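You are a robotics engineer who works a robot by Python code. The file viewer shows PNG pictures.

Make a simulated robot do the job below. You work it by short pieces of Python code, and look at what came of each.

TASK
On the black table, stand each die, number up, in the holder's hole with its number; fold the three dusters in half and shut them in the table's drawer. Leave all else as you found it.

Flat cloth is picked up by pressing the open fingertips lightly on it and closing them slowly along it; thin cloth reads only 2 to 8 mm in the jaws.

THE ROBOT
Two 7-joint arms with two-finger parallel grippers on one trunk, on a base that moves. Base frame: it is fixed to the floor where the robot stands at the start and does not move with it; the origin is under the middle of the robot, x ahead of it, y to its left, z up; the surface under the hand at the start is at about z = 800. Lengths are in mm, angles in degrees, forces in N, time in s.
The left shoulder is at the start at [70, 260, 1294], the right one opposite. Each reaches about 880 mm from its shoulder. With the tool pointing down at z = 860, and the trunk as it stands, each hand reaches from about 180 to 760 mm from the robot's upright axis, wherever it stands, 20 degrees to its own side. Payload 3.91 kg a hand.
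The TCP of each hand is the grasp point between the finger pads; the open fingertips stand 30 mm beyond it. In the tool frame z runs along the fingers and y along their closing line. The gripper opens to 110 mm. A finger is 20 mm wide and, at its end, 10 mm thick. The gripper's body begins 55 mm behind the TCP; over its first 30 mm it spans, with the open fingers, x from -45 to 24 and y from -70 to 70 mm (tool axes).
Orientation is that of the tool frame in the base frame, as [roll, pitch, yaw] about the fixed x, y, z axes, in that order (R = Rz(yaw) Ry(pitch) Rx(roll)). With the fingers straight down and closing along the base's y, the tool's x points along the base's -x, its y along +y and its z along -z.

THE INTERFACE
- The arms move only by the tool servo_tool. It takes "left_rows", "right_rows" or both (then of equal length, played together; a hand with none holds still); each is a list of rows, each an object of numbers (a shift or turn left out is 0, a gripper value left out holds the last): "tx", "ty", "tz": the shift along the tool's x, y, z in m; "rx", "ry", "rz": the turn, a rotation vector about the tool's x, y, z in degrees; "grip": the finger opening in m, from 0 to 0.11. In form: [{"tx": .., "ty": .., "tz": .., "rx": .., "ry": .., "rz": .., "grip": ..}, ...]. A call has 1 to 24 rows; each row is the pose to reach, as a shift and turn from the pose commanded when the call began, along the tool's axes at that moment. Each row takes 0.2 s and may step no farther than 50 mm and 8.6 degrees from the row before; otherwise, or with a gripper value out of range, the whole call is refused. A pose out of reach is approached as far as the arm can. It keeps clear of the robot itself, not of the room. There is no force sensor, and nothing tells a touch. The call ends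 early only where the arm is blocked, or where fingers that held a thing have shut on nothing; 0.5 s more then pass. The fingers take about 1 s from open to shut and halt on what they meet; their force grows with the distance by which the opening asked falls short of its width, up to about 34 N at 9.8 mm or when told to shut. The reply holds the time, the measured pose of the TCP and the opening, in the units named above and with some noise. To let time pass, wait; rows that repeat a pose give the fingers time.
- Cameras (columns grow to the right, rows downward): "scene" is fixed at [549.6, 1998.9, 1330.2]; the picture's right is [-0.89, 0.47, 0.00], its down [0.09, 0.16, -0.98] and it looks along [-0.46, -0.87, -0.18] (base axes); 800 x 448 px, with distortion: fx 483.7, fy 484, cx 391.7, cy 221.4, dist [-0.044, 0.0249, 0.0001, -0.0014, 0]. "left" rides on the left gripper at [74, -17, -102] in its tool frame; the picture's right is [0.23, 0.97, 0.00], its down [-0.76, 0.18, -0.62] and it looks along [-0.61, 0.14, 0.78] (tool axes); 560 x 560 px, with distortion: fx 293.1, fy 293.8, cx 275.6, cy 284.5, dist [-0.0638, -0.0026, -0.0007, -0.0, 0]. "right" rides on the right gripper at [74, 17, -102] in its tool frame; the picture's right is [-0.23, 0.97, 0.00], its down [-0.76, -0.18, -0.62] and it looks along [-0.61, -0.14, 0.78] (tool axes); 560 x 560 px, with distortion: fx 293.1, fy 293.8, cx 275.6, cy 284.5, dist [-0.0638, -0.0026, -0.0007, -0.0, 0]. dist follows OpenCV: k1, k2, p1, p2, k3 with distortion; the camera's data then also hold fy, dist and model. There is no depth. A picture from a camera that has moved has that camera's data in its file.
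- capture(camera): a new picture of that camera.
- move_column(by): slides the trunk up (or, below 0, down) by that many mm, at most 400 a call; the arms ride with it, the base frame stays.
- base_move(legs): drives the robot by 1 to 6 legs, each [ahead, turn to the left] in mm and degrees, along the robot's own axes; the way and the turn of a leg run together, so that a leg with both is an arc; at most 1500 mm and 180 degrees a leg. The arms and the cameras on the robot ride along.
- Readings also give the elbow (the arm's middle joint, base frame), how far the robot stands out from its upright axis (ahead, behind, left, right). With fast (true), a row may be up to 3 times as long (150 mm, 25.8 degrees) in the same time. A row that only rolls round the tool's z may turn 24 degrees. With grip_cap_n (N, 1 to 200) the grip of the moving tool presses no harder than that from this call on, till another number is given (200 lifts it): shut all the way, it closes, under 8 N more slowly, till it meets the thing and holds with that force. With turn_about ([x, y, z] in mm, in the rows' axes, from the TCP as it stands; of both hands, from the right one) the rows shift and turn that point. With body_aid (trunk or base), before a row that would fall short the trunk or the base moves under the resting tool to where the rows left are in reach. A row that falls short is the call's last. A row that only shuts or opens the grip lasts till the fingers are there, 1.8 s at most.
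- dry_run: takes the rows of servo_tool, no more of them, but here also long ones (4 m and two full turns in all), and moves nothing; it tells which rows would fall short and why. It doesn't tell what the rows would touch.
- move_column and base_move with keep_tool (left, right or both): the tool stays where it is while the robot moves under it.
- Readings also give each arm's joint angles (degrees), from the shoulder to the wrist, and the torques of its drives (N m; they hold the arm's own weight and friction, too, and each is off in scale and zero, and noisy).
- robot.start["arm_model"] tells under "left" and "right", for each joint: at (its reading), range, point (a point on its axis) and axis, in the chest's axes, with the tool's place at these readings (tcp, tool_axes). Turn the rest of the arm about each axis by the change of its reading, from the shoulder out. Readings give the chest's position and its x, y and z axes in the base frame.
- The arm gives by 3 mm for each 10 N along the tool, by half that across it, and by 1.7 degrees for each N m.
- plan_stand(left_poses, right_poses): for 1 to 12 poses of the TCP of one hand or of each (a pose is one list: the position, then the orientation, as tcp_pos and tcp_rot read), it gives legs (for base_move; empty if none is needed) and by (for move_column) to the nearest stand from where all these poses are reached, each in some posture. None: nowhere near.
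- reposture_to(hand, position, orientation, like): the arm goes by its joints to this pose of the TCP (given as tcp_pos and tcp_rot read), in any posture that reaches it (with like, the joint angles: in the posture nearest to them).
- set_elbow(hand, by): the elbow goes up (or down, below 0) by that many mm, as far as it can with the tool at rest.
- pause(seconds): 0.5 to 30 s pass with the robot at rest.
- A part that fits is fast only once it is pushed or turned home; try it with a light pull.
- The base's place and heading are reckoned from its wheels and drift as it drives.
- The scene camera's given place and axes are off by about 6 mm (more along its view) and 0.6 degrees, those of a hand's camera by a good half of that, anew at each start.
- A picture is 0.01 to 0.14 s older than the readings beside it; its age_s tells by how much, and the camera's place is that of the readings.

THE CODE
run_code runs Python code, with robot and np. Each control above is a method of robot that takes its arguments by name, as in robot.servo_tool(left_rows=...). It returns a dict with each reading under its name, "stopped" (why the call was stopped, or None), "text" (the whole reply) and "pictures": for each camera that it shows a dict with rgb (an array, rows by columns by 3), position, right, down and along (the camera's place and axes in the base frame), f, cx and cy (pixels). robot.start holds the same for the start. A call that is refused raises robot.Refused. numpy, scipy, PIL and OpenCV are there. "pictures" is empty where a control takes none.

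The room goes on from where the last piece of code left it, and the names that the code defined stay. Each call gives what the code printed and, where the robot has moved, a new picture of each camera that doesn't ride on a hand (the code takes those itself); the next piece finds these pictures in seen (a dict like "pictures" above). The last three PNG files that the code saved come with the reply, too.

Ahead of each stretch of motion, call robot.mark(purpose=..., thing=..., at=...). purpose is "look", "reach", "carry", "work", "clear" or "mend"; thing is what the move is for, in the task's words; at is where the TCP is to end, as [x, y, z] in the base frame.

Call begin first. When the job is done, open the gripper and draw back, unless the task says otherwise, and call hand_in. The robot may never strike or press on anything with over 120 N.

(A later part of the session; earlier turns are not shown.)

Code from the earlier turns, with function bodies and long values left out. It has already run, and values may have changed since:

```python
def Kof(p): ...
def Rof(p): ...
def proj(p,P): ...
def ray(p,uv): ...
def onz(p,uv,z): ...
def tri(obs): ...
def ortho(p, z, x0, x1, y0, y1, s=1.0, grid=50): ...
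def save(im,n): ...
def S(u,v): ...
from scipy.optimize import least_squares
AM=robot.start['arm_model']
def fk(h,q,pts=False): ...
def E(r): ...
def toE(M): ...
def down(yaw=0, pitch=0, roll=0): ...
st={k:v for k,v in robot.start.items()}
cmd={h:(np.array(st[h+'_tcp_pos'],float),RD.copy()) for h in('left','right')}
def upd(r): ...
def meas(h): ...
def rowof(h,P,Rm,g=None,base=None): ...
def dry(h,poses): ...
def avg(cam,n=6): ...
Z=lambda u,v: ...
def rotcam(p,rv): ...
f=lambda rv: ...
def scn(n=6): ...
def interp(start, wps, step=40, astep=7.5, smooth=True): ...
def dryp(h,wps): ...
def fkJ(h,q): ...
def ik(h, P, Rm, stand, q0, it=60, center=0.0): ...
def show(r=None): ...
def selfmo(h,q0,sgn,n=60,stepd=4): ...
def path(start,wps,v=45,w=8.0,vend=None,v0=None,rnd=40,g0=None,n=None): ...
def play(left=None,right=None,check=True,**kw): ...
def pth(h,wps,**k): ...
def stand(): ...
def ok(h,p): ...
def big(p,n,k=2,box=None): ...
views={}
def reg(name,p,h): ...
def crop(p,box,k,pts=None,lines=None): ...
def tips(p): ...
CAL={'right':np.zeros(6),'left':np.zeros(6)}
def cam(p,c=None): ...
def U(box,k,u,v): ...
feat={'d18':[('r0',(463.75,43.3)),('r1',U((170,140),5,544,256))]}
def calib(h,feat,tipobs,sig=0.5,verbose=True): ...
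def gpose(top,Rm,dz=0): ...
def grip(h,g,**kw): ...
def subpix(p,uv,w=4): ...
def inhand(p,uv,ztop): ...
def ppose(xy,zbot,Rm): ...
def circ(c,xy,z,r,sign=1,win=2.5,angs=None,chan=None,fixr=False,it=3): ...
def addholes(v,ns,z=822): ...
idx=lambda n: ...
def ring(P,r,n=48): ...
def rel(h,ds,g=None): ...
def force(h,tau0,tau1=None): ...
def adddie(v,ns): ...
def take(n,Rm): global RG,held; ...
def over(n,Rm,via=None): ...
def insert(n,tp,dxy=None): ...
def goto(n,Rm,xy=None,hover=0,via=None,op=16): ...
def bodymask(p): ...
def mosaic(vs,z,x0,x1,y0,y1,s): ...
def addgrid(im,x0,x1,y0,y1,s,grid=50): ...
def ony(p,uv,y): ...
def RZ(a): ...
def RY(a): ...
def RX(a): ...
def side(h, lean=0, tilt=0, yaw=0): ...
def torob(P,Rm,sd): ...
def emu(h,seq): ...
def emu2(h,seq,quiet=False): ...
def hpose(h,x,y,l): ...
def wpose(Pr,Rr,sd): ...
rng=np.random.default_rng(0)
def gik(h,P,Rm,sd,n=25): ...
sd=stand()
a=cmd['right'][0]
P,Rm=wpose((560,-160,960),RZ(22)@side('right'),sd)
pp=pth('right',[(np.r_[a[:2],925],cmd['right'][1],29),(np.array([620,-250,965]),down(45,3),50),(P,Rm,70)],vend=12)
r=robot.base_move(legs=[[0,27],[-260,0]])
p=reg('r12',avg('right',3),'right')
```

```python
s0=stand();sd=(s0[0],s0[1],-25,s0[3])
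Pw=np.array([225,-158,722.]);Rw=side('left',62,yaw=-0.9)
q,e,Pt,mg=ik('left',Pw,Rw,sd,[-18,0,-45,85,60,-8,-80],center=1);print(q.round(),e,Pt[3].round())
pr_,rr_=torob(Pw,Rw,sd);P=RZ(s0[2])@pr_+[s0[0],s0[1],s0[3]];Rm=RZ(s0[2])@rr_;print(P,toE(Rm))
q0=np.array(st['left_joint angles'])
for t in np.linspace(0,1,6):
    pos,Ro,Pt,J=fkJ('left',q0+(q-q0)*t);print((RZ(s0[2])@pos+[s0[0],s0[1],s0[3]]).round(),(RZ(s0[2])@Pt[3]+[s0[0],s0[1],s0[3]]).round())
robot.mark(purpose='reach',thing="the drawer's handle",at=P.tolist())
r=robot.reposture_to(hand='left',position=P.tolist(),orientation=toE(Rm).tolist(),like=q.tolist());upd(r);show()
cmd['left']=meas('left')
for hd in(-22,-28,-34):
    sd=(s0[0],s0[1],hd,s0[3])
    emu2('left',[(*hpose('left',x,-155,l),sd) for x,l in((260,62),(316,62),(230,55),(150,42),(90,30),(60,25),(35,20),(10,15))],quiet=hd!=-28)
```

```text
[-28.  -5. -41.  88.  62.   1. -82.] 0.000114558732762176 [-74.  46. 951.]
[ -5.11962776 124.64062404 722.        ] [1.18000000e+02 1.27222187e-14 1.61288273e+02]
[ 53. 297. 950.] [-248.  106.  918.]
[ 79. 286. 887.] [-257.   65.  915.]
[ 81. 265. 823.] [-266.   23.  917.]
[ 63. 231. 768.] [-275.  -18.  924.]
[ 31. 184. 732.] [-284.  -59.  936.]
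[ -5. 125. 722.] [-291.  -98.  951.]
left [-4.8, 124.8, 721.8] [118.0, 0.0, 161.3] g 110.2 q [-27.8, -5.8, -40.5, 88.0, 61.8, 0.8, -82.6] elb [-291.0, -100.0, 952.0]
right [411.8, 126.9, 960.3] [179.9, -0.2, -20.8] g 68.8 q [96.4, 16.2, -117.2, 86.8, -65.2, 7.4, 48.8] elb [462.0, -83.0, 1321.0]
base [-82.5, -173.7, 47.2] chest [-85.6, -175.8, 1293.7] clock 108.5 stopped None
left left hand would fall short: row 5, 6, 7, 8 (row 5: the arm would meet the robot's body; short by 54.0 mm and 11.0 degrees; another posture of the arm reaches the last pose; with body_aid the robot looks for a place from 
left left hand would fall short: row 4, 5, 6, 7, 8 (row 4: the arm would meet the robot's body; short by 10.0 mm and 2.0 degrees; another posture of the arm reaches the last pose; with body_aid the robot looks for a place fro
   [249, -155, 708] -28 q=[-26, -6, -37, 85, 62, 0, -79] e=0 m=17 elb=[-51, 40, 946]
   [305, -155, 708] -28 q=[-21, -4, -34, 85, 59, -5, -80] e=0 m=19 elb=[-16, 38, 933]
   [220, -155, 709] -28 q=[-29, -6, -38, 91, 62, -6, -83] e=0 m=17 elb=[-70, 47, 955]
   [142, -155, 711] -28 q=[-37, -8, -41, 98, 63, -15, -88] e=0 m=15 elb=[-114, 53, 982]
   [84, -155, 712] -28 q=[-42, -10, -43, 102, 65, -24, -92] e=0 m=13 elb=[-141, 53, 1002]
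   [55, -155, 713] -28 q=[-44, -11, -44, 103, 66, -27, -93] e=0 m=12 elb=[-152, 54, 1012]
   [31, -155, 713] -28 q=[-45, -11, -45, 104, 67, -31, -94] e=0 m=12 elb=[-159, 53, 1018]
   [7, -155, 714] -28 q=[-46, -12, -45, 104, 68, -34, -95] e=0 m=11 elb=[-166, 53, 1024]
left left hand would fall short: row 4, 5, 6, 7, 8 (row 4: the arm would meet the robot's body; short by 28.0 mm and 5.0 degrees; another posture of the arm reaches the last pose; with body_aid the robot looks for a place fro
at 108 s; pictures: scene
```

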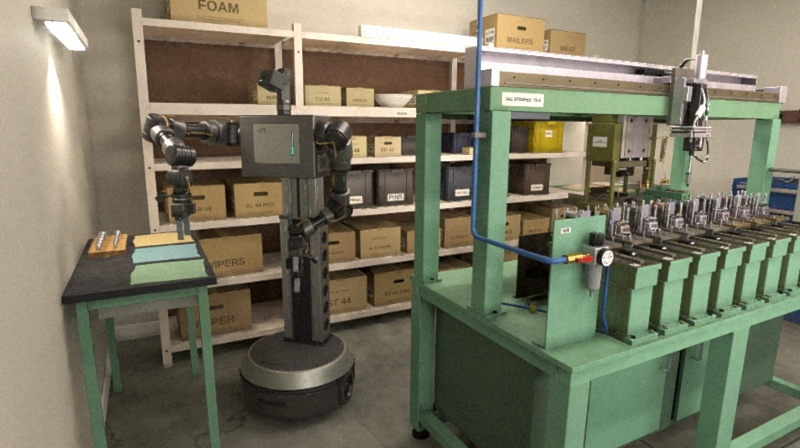

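```python
def hp(x,y,l,t,z=702): Rm=side('left',l,t,yaw=-0.9);return np.array([x,y,z])-Rm[:,2]*12,Rm
s0=stand()
for hd in(-15,-22,-28):
  for t,ls in((0,(62,62,35,15,10,10,10,10)),(20,(68,68,55,40,28,20,15,10)),(30,(72,72,55,40,28,20,15,10))):
    sd=(s0[0],s0[1],hd,s0[3]);print(hd,t,end=' ')
    emu2('left',[(*hp(x,-155,l,t),sd) for x,l in zip((260,316,230,150,90,60,35,10),ls)],quiet=True)
```

```text
-15 0 left left hand would fall short: row 5, 6, 7, 8 (row 5: the arm would meet the robot's body; short by 28.0 mm and 2.0 degrees; another posture of the arm reaches the last pose; with body_aid the robot looks for a place from w
-15 20 left every row is in reach
-15 30 left every row is in reach
-22 0 left left hand would fall short: row 5, 6, 7, 8 (row 5: the arm would meet the robot's body; short by 14.0 mm and 1.0 degrees; another posture of the arm reaches the last pose; with body_aid the robot looks for a place from w
-22 20 left left hand would fall short: row 7 (row 7: the arm would meet the robot's body; short by 21.0 mm and 4.0 degrees; another posture of the arm reaches the last pose; with body_aid the robot looks for a place from which the 
-22 30 left every row is in reach
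-28 0 left left hand would fall short: row 6, 7, 8 (row 6: the arm would meet the robot's body; short by 20.0 mm and 0.0 degrees; another posture of the arm reaches the last pose; with body_aid the robot looks for a place from whic
-28 20 left left hand would fall short: row 5 (row 5: the arm would meet the robot's body; short by 28.0 mm and 6.0 degrees; another posture of the arm reaches the last pose; with body_aid the robot looks for a place from which the 
-28 30 left every row is in reach
at 108 s; pictures: scene
```

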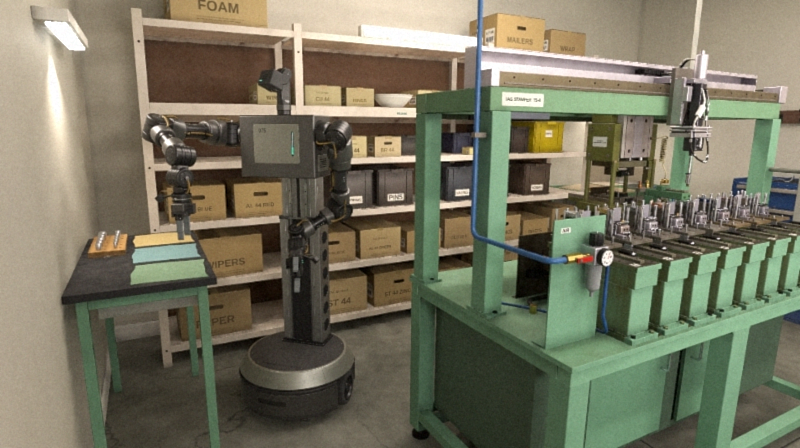

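```python
robot.mark(purpose='reach',thing="the drawer's handle",at=[225,-145,722])
r=robot.base_move(legs=[[0,-69]]);upd(r);print(r['text'])
for h in cmd: cmd[h]=meas(h)
p=reg('r13',avg('right',4),'right');big(p,'r.png')
p=reg('l2',avg('left',4),'left');big(p,'l.png')
```

```text
clock: 112.4
left_tcp_pos: [224.6, -149.8, 721.7]
left_tcp_rot: [118.0, 0.0, 91.2]
left_grip_width: 110.2
left_joint angles: [-26.7, -4.7, -42.9, 87.3, 64.2, -0.4, -81.3]
left_joint torques: [-4.3, -3.81, -3.23, 4.86, 0.29, 0.76, -0.05]
left_elbow: [-77.0, 46.0, 949.0]
right_tcp_pos: [368.3, -541.4, 960.2]
right_tcp_rot: [179.9, -0.2, -90.9]
right_grip_width: 68.8
right_joint angles: [96.3, 16.2, -117.2, 86.7, -65.2, 7.3, 48.7]
right_joint torques: [23.81, 0.04, 7.73, -1.73, 0.08, 0.27, -0.1]
right_elbow: [188.0, -660.0, 1321.0]
trunk travel left (down, up): [-804.0, 136.0]
robot x, y, heading: [-84.7, -172.6, -22.9]
stands out: [620.0, 280.0, 320.0, 420.0]
chest position: [-85.5, -176.0, 1294.1]
chest axes: [[0.921, -0.3895, 0.0], [0.3895, 0.921, 0.0001], [0.0, -0.0001, 1.0]]
at 112 s; pictures: scene, r.png, l.png
```

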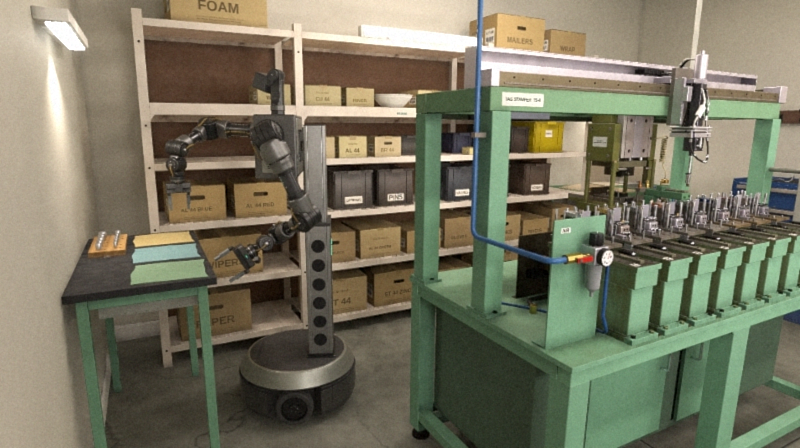

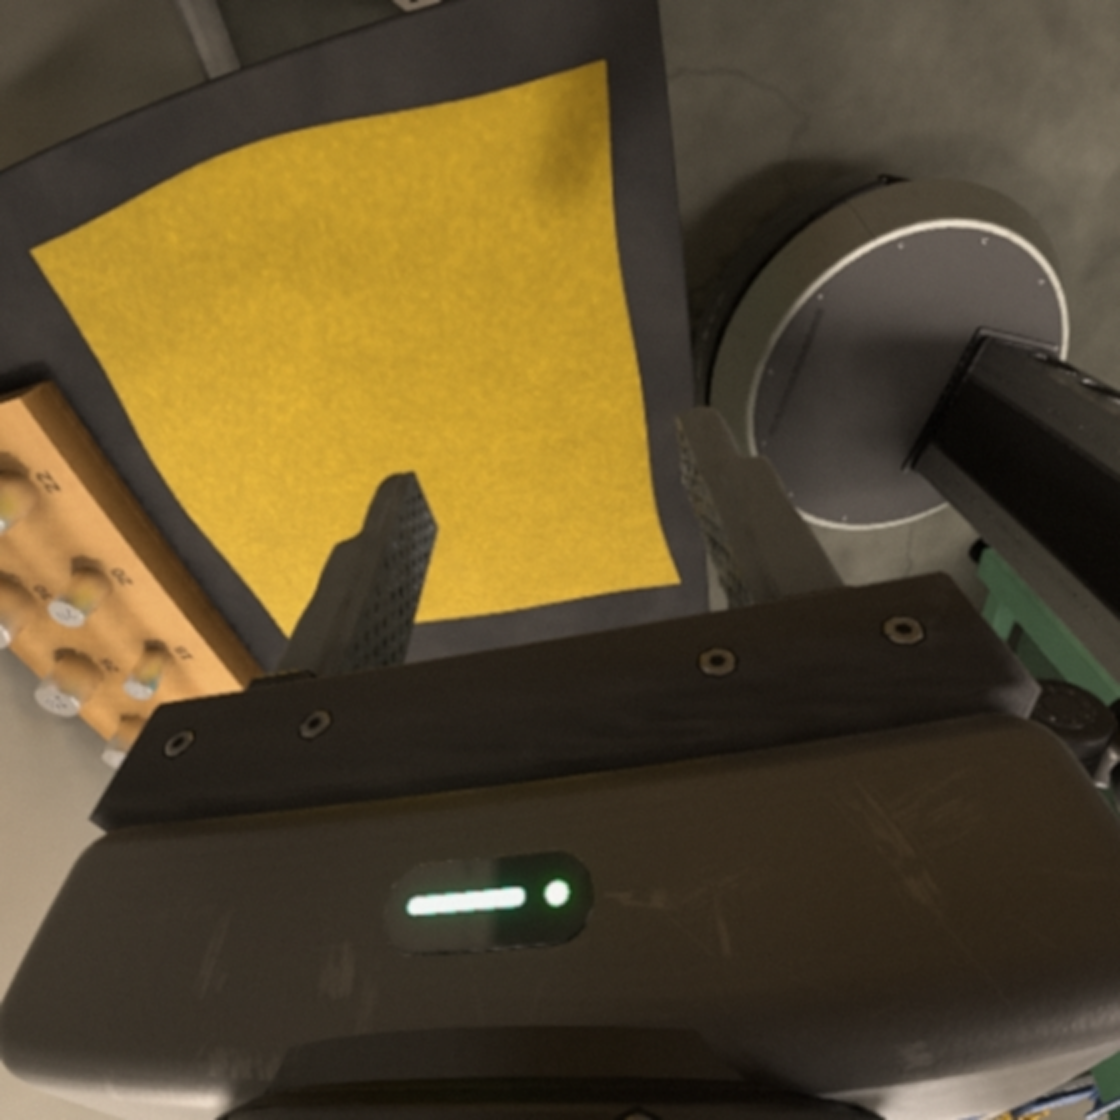

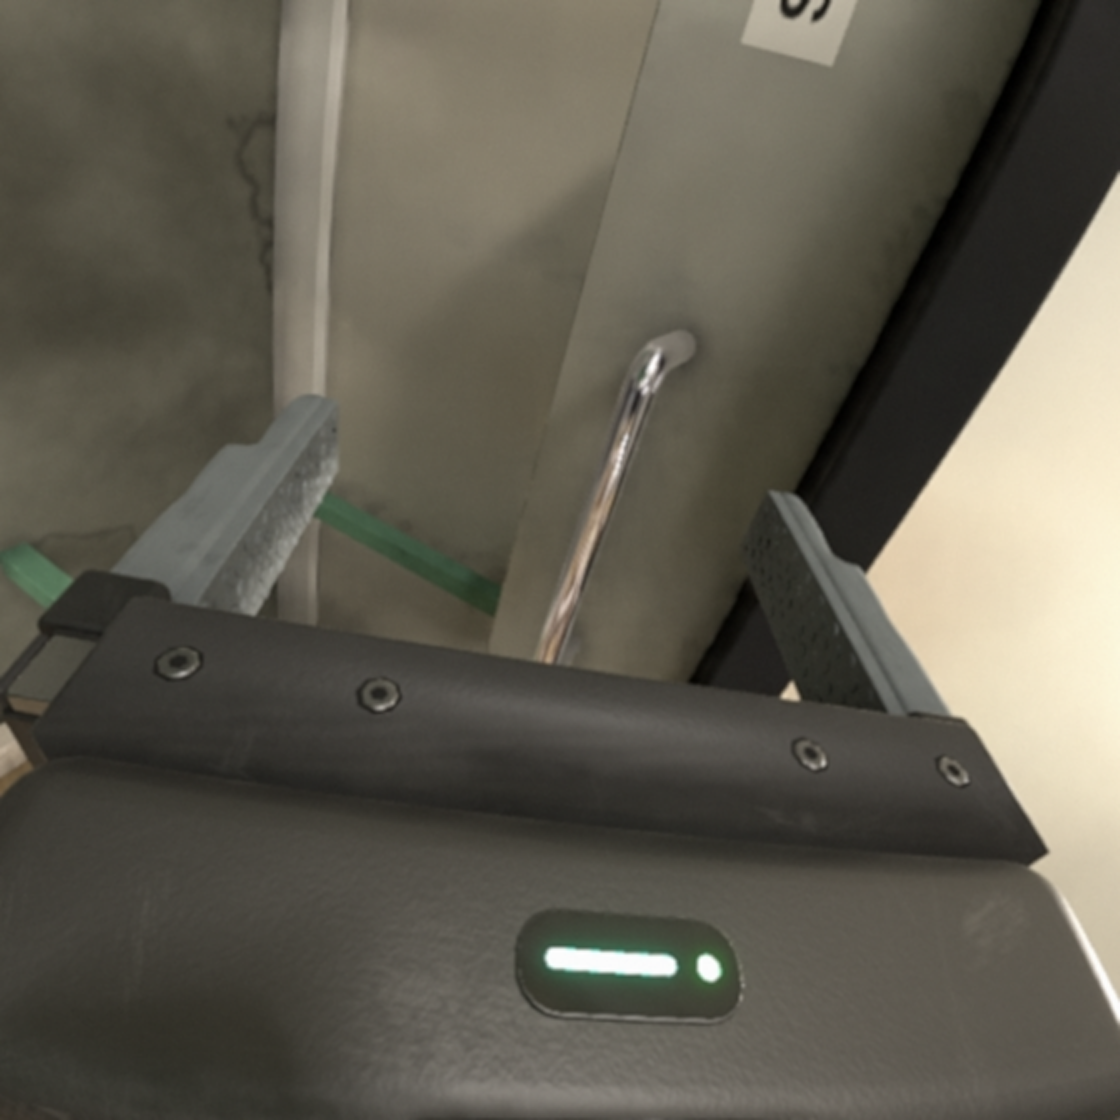

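```python
c13=cam(views['r13']);p=views['r13']
Y=dict(NR=subpix(p,(303.3,29.8)),FR=subpix(p,(15,124.5)),NL=subpix(p,(340,291.3)))
for k,uv in Y.items(): print(k,onz(c13,uv,800.5).round(1))
print('table edge',onz(c13,[(329.5,5),(338,95),(346,190)],799.5).round(1).tolist())
for k,uv in dict(NR=(303.3,29.8)).items(): pass
cr0=cam(views['r0']);print('old NR',onz(cr0,subpix(views['r0'],(27.5,104)),800.5),'old NL',onz(cam(views['r1']),feat['yNL'][0][1],800.5))
save(crop(cam(views['l1']),(130,170,450,330),4,lines=tips(views['l1'])),'a.png')
def onx(p,uv,x):
    d=ray(p,uv);o=np.asarray(p['position'],float);return o+d*((x-o[0])/d[:,0])[:,None]
cl2=cam(views['l2']);print(cl2['position'])
print('bar',onx(cl2,[(321,190),(302,255),(275.5,328)],317).round(1).tolist())
for xf in(350,356,362): print(xf,'post',onx(cl2,(341,173),xf).round(1),'bottom',onx(cl2,[(329,2),(283,180),(247,315)],xf).round().tolist(),'top',onx(cl2,[(516,3),(432,190),(346,340)],xf).round().tolist())
print('table top edge',onx(cl2,[(558,90),(440,275)],318).round(1).tolist())
```

```text
NR [[ 325.1 -630.3  800.5]]
FR [[ 576.2 -637.   800.5]]
NL [[ 328.9 -382.7  800.5]]
table edge [[303.5, -640.1, 799.5], [306.0, -582.3, 799.5], [308.8, -503.1, 799.5]]
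old NR [[ 329.67677195 -622.94635375  800.5       ]] old NL [[ 329.80675997 -373.65902075  800.5       ]]
[125.27495389 -77.7643082  754.61453815]
bar [[317.0, -136.8, 705.1], [317.0, -188.0, 707.4], [317.0, -270.2, 706.3]]
350 post [[ 350.  -129.6  707. ]] bottom [[350.0, -34.0, 663.0], [350.0, -151.0, 663.0], [350.0, -308.0, 662.0]] top [[350.0, -11.0, 765.0], [350.0, -118.0, 770.0], [350.0, -270.0, 769.0]]
356 post [[ 356.  -131.   705.7]] bottom [[356.0, -33.0, 661.0], [356.0, -153.0, 661.0], [356.0, -314.0, 659.0]] top [[356.0, -9.0, 766.0], [356.0, -119.0, 770.0], [356.0, -276.0, 769.0]]
362 post [[ 362.  -132.4  704.4]] bottom [[362.0, -32.0, 658.0], [362.0, -155.0, 659.0], [362.0, -320.0, 657.0]] top [[362.0, -8.0, 766.0], [362.0, -120.0, 771.0], [362.0, -281.0, 770.0]]
table top edge [[318.0, -48.1, 798.0], [318.0, -157.2, 798.0]]
at 112 s; pictures: a.png
```

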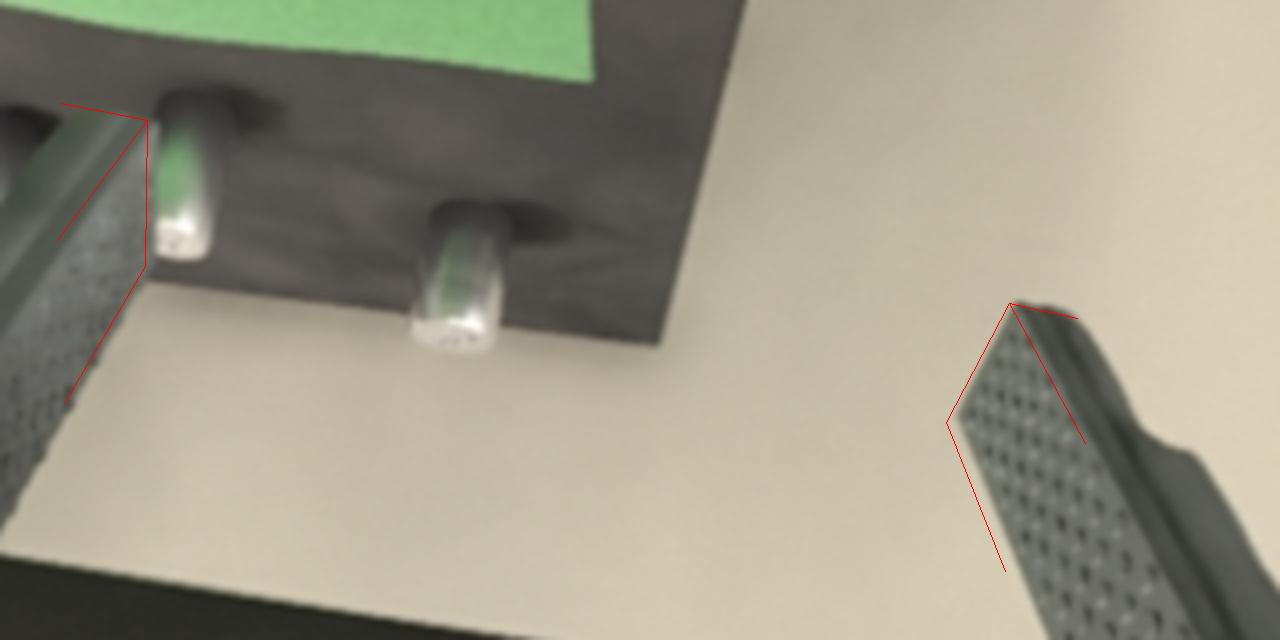

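```python
Ub=lambda u,v:U((130,170),4,u,v)
tipL=[('l1',1,1,Ub(1017,301)),('l1',-1,1,Ub(956,413)),('l1',1,-1,Ub(157,122)),('l1',-1,-1,Ub(155,255))]
def fL(c):
    cs=cam(views['l1'],c);t,Rm=views['l1']['tcp']
    return np.concatenate([c[:3]/3.5,c[3:]/0.4]+[(proj(cs,t+Rm@np.array([sx*9.4,sy*(55.1+.3),30]))[0]-uv)/0.7 for v,sx,sy,uv in tipL])
so=least_squares(fL,np.zeros(6));CAL['left']=so.x;print(so.x.round(2),so.fun[6:].round(1))
TY=-2.0
def hp(x,y,l,t,z=705): Rm=side('left',l,t,yaw=TY);return np.array([x,y,z])-Rm[:,2]*12,Rm
P,Rm=hp(321,-170,72,30)
robot.mark(purpose='reach',thing="the drawer's handle",at=P.tolist())
play(left=pth('left',[(P-Rm[:,2]*45,Rm,50),(P,Rm,46)]))
p=reg('l3',avg('left',4),'left');c=cam(p)
bar=np.array([[321+(y+170)*np.sin(np.radians(2)),y,705] for y in np.linspace(-140,-280,10)])
save(crop(c,(0,0,560,400),2,lines=[bar]),'l.png')
```

```text
[-0.17 -1.08 -1.09 -0.01 -0.08  0.1 ] [-0.5  0.1  0.4  0.1 -0.1 -0.7  0.1  0.6]
left at [ 311.7 -163.9  708.4] err [ 0.4 -0.2  0.2] rot err [ 0.2 -0.  -0.1] g 46.1 q [-16, 17, -47, 83, 38, 8, -63]
at 114 s; pictures: scene, l.png
```

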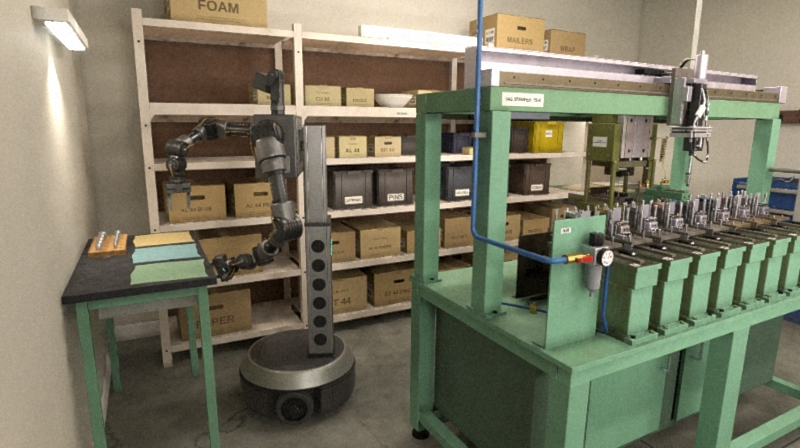

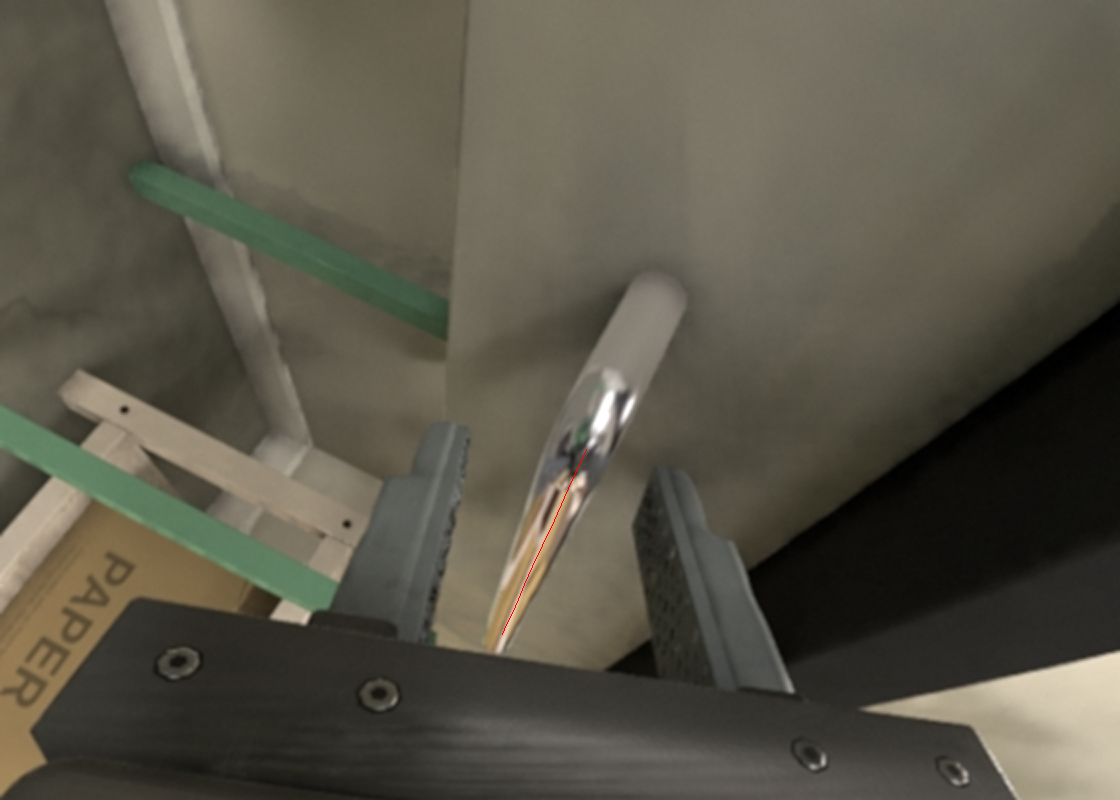

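```python
grip('left',0)
DX=RZ(TY)@np.array([1.,0,0]);B0=np.array([321,-170,705.])
def pullpose(s):
    l=np.interp(s,[0,30,90,170,230,260,300],[72,72,58,42,30,24,16]);b=B0-DX*s
    return hp(b[0],b[1],l,30)
robot.mark(purpose='work',thing="the table's drawer",at=pullpose(250)[0].tolist())
t0=st['left_joint torques']
play(left=[(*pullpose(s),None) for s in(3,9,17,25)])
print('F',force('left',t0))
p=reg('l4',avg('left',2),'left');save(crop(cam(p),(0,0,560,400),2),'l.png')
```

```text
grip 11.9 None
left at [ 288.2 -162.9  706.6] err [ 1.9 -0.1 -1.6] rot err [-0.1  0.1 -0. ] g 11.9 q [-18, 16, -48, 83, 39, 10, -64]
F [ 9.  -3.2 -4.6]
at 117 s; pictures: scene, l.png
```

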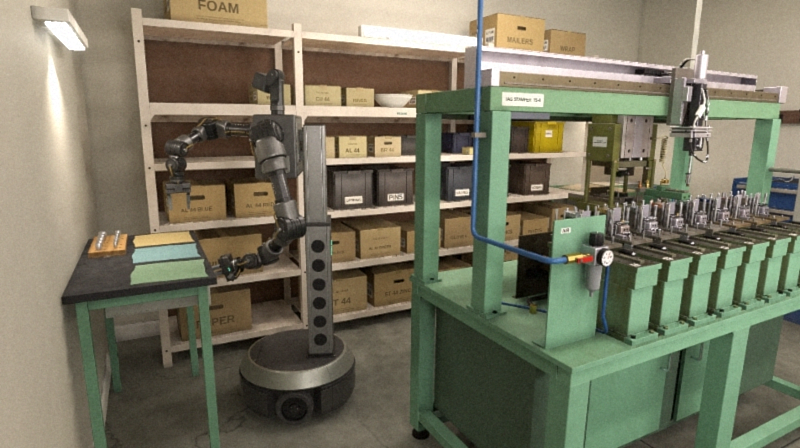

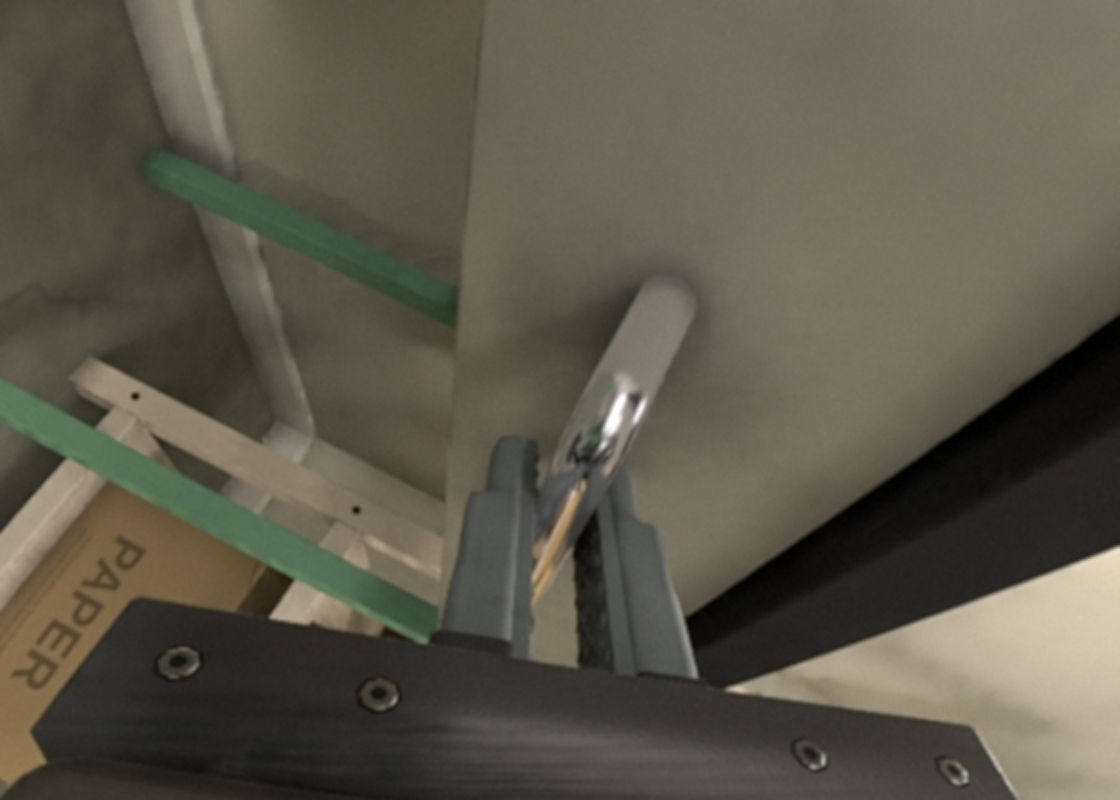

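```python
def pullpose(s):
    l=np.interp(s,[0,30,90,170,230,260,300],[72,72,58,42,30,24,16]);b=B0-DX*s
    return hp(b[0],b[1],l,30,703.3)
play(left=[(*pullpose(s),None) for s in(35,52,74,98,122,146,168,187,201,210)])
print(st['left_joint torques'])
p=reg('l5',avg('left',3),'left');big(p,'l.png')
p=reg('r14',avg('right',3),'right');big(p,'r.png')
sc=scn(6);save(np.clip(crop(sc,(60,220,340,380),5)*1.4,0,255).astype(np.uint8),'s.png')
```

```text
left at [ 106.3 -156.9  713.3] err [ 0.8 -0.4  1.4] rot err [-0.5 -0.4  0.1] g 11.5 q [-34, 19, -52, 107, 34, -21, -58]
[-9.86, 0.75, -4.11, 4.36, -0.95, -0.15, -0.1]
at 119 s; pictures: scene, l.png, r.png, s.png
```

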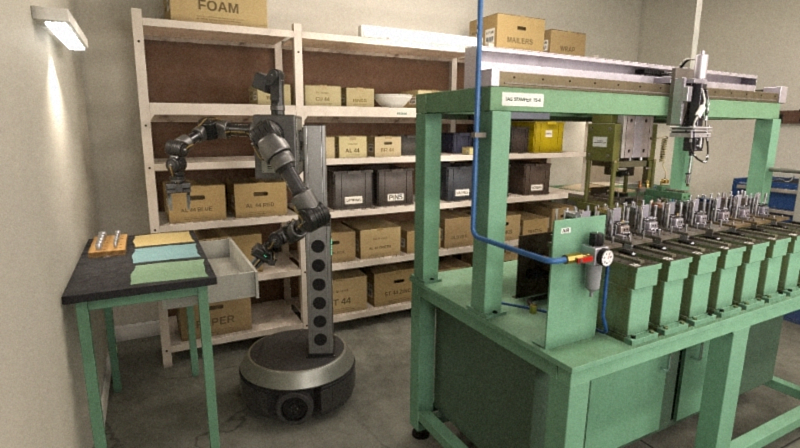

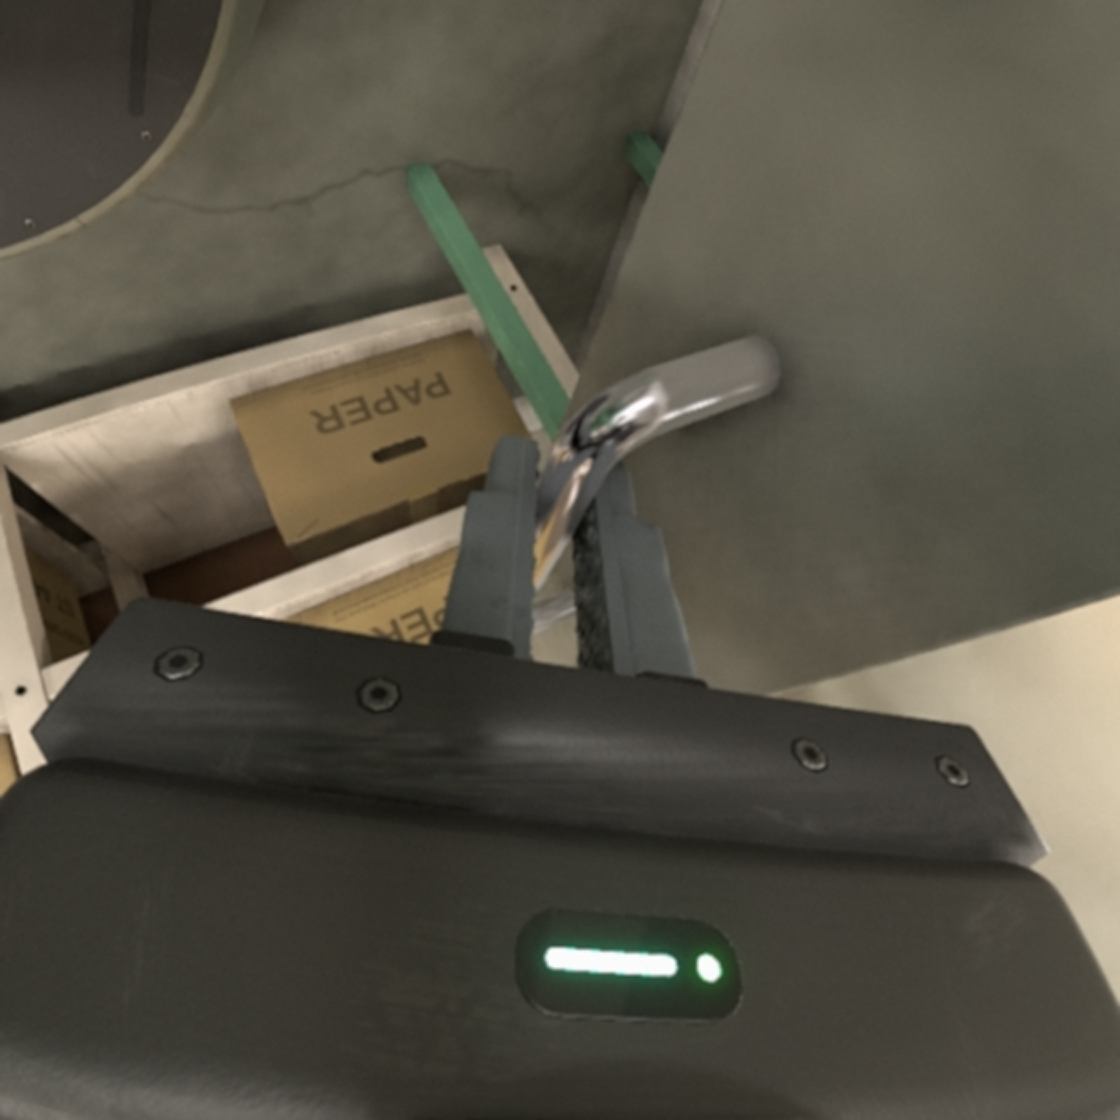

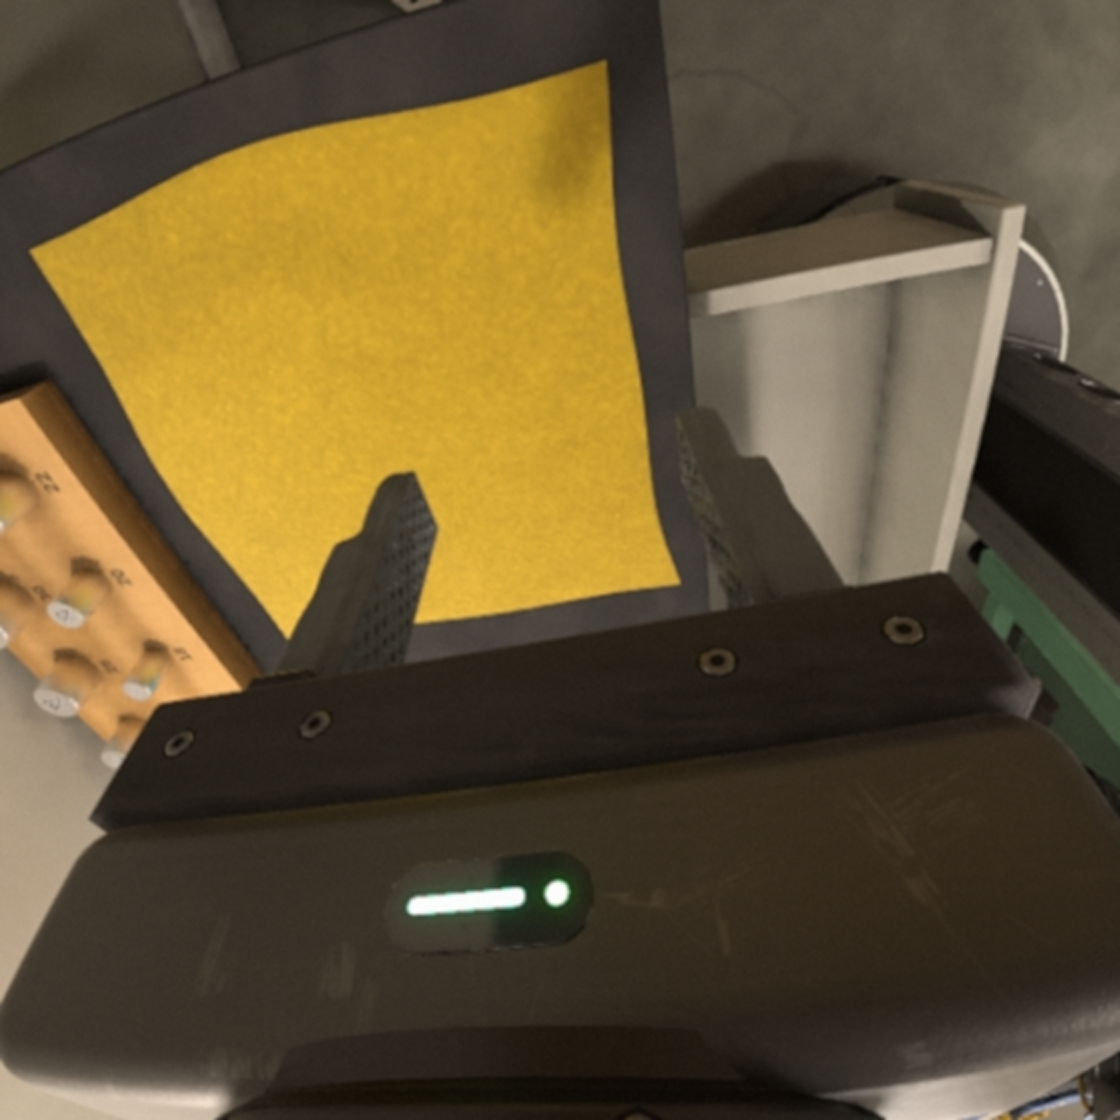

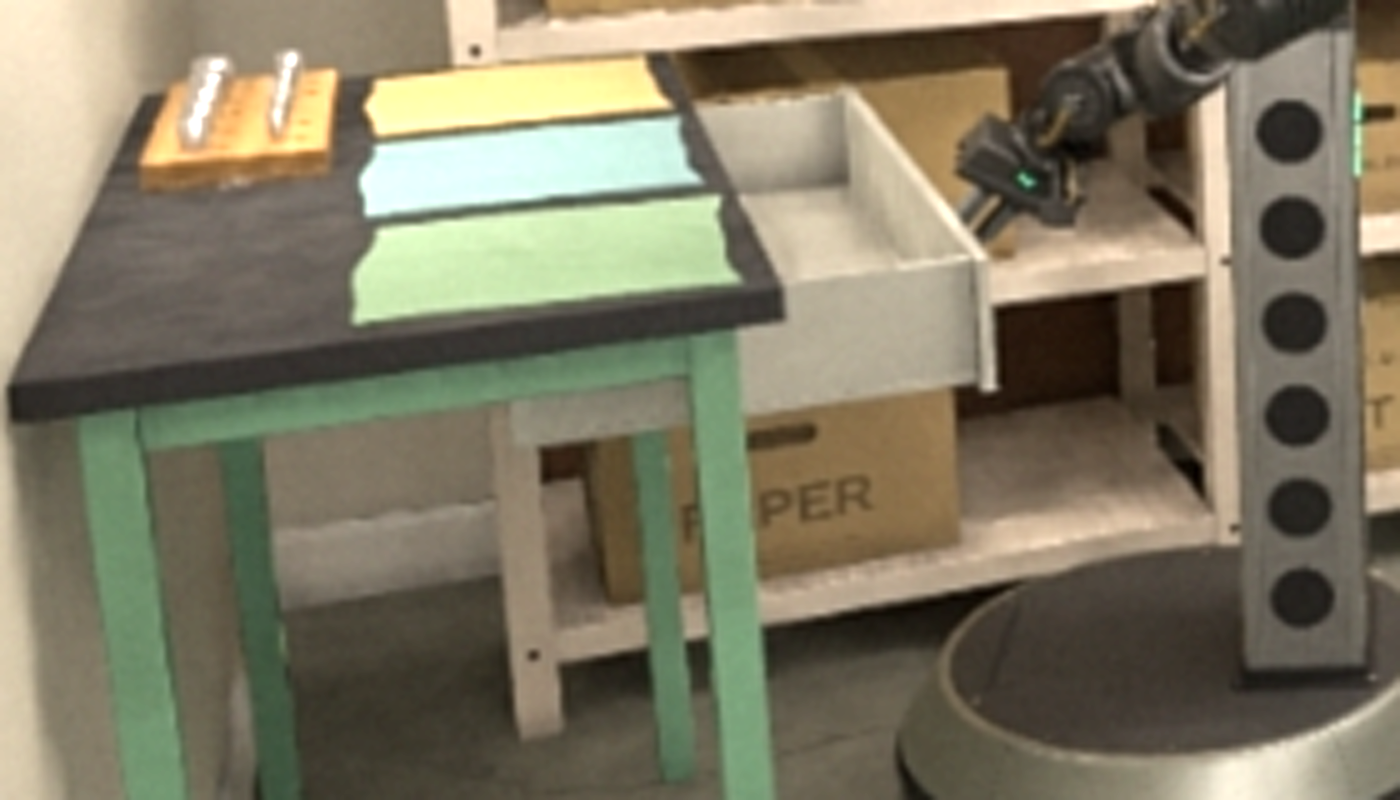

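```python
c=cam(views['r14'])
for z in(750,756,762): print(z,'front top',onz(c,[(512.5,103.5),(501,103),(475,284),(466.5,284)],z)[:,:2].round().tolist(),'side top',onz(c,[(495,119),(494,130),(346,147),(347,158.5)],z)[:,:2].round().tolist())
for z in(655,665,675): print(z,'floor/front',onz(c,[(447,143),(430,290)],z)[:,:2].round().tolist(),'front bottom',onz(c,[(448,92),(447,103)],z)[:,:2].round().tolist())
cl=cam(views['l5']);print('post',tri([(cl,(381,183))]+[(dict(cam(views['l2']),position=cam(views['l2'])['position']-DX*209),(341,173))]))
t0=st['left_joint torques']
play(left=[(*pullpose(s),None) for s in(216,226,235,240)])
print('F',force('left',t0))
```

```text
750 front top [[129.0, -534.0], [141.0, -537.0], [135.0, -303.0], [147.0, -306.0]] side top [[145.0, -523.0], [145.0, -512.0], [297.0, -528.0], [297.0, -516.0]]
756 front top [[133.0, -536.0], [145.0, -538.0], [139.0, -309.0], [151.0, -312.0]] side top [[149.0, -524.0], [148.0, -514.0], [298.0, -530.0], [298.0, -518.0]]
762 front top [[137.0, -537.0], [149.0, -540.0], [143.0, -315.0], [155.0, -318.0]] side top [[153.0, -526.0], [152.0, -516.0], [299.0, -531.0], [299.0, -520.0]]
655 floor/front [[147.0, -477.0], [154.0, -217.0]] front bottom [[149.0, -539.0], [150.0, -527.0]]
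665 floor/front [[152.0, -480.0], [159.0, -226.0]] front bottom [[154.0, -541.0], [154.0, -529.0]]
675 floor/front [[156.0, -483.0], [163.0, -236.0]] front bottom [[159.0, -543.0], [159.0, -531.0]]
post (array([ 151.74135931, -125.79861468,  704.15038519]), [0.5552321088620621, 0.27943567078017456])
left at [  76.6 -156.   714.1] err [ 0.1 -0.5  1.6] rot err [-0.5 -0.1  0.3] g 11.5 q [-36, 19, -53, 108, 32, -25, -56]
F [ 2.4 -0.9  0.3]
at 120 s; pictures: scene
```

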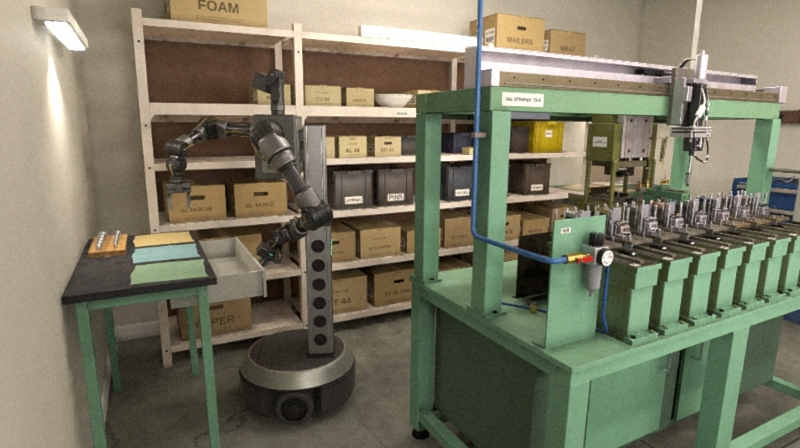

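```python
S_open=240
for seq in((246,254,260),(266,274,280)):
    t0=st['left_joint torques']
    play(left=[(*pullpose(s),None) for s in seq]);F=force('left',t0);e=meas('left')[0]-cmd['left'][0];print('F',F)
    S_open=seq[-1]-max(0,e[0])
    if e[0]>2.0 or F[0]>10: break
print(S_open)
p=reg('r15',avg('right',3),'right');big(p,'r.png')
p=reg('l6',avg('left',3),'left');big(p,'l.png')
```

```text
left at [  57.1 -155.3  714.6] err [-0.  -0.5  1.8] rot err [-0.5 -0.5  0.3] g 11.5 q [-37, 19, -54, 109, 31, -27, -54]
F [-0.1  0.1 -0.1]
left at [  38.5 -154.7  714.9] err [ 0.7 -0.6  1.8] rot err [-0.4 -0.5  0.3] g 11.9 q [-38, 19, -54, 110, 30, -30, -52]
F [ 1.1 -1.4 -1. ]
279.32775305294933
at 122 s; pictures: scene, r.png, l.png
```

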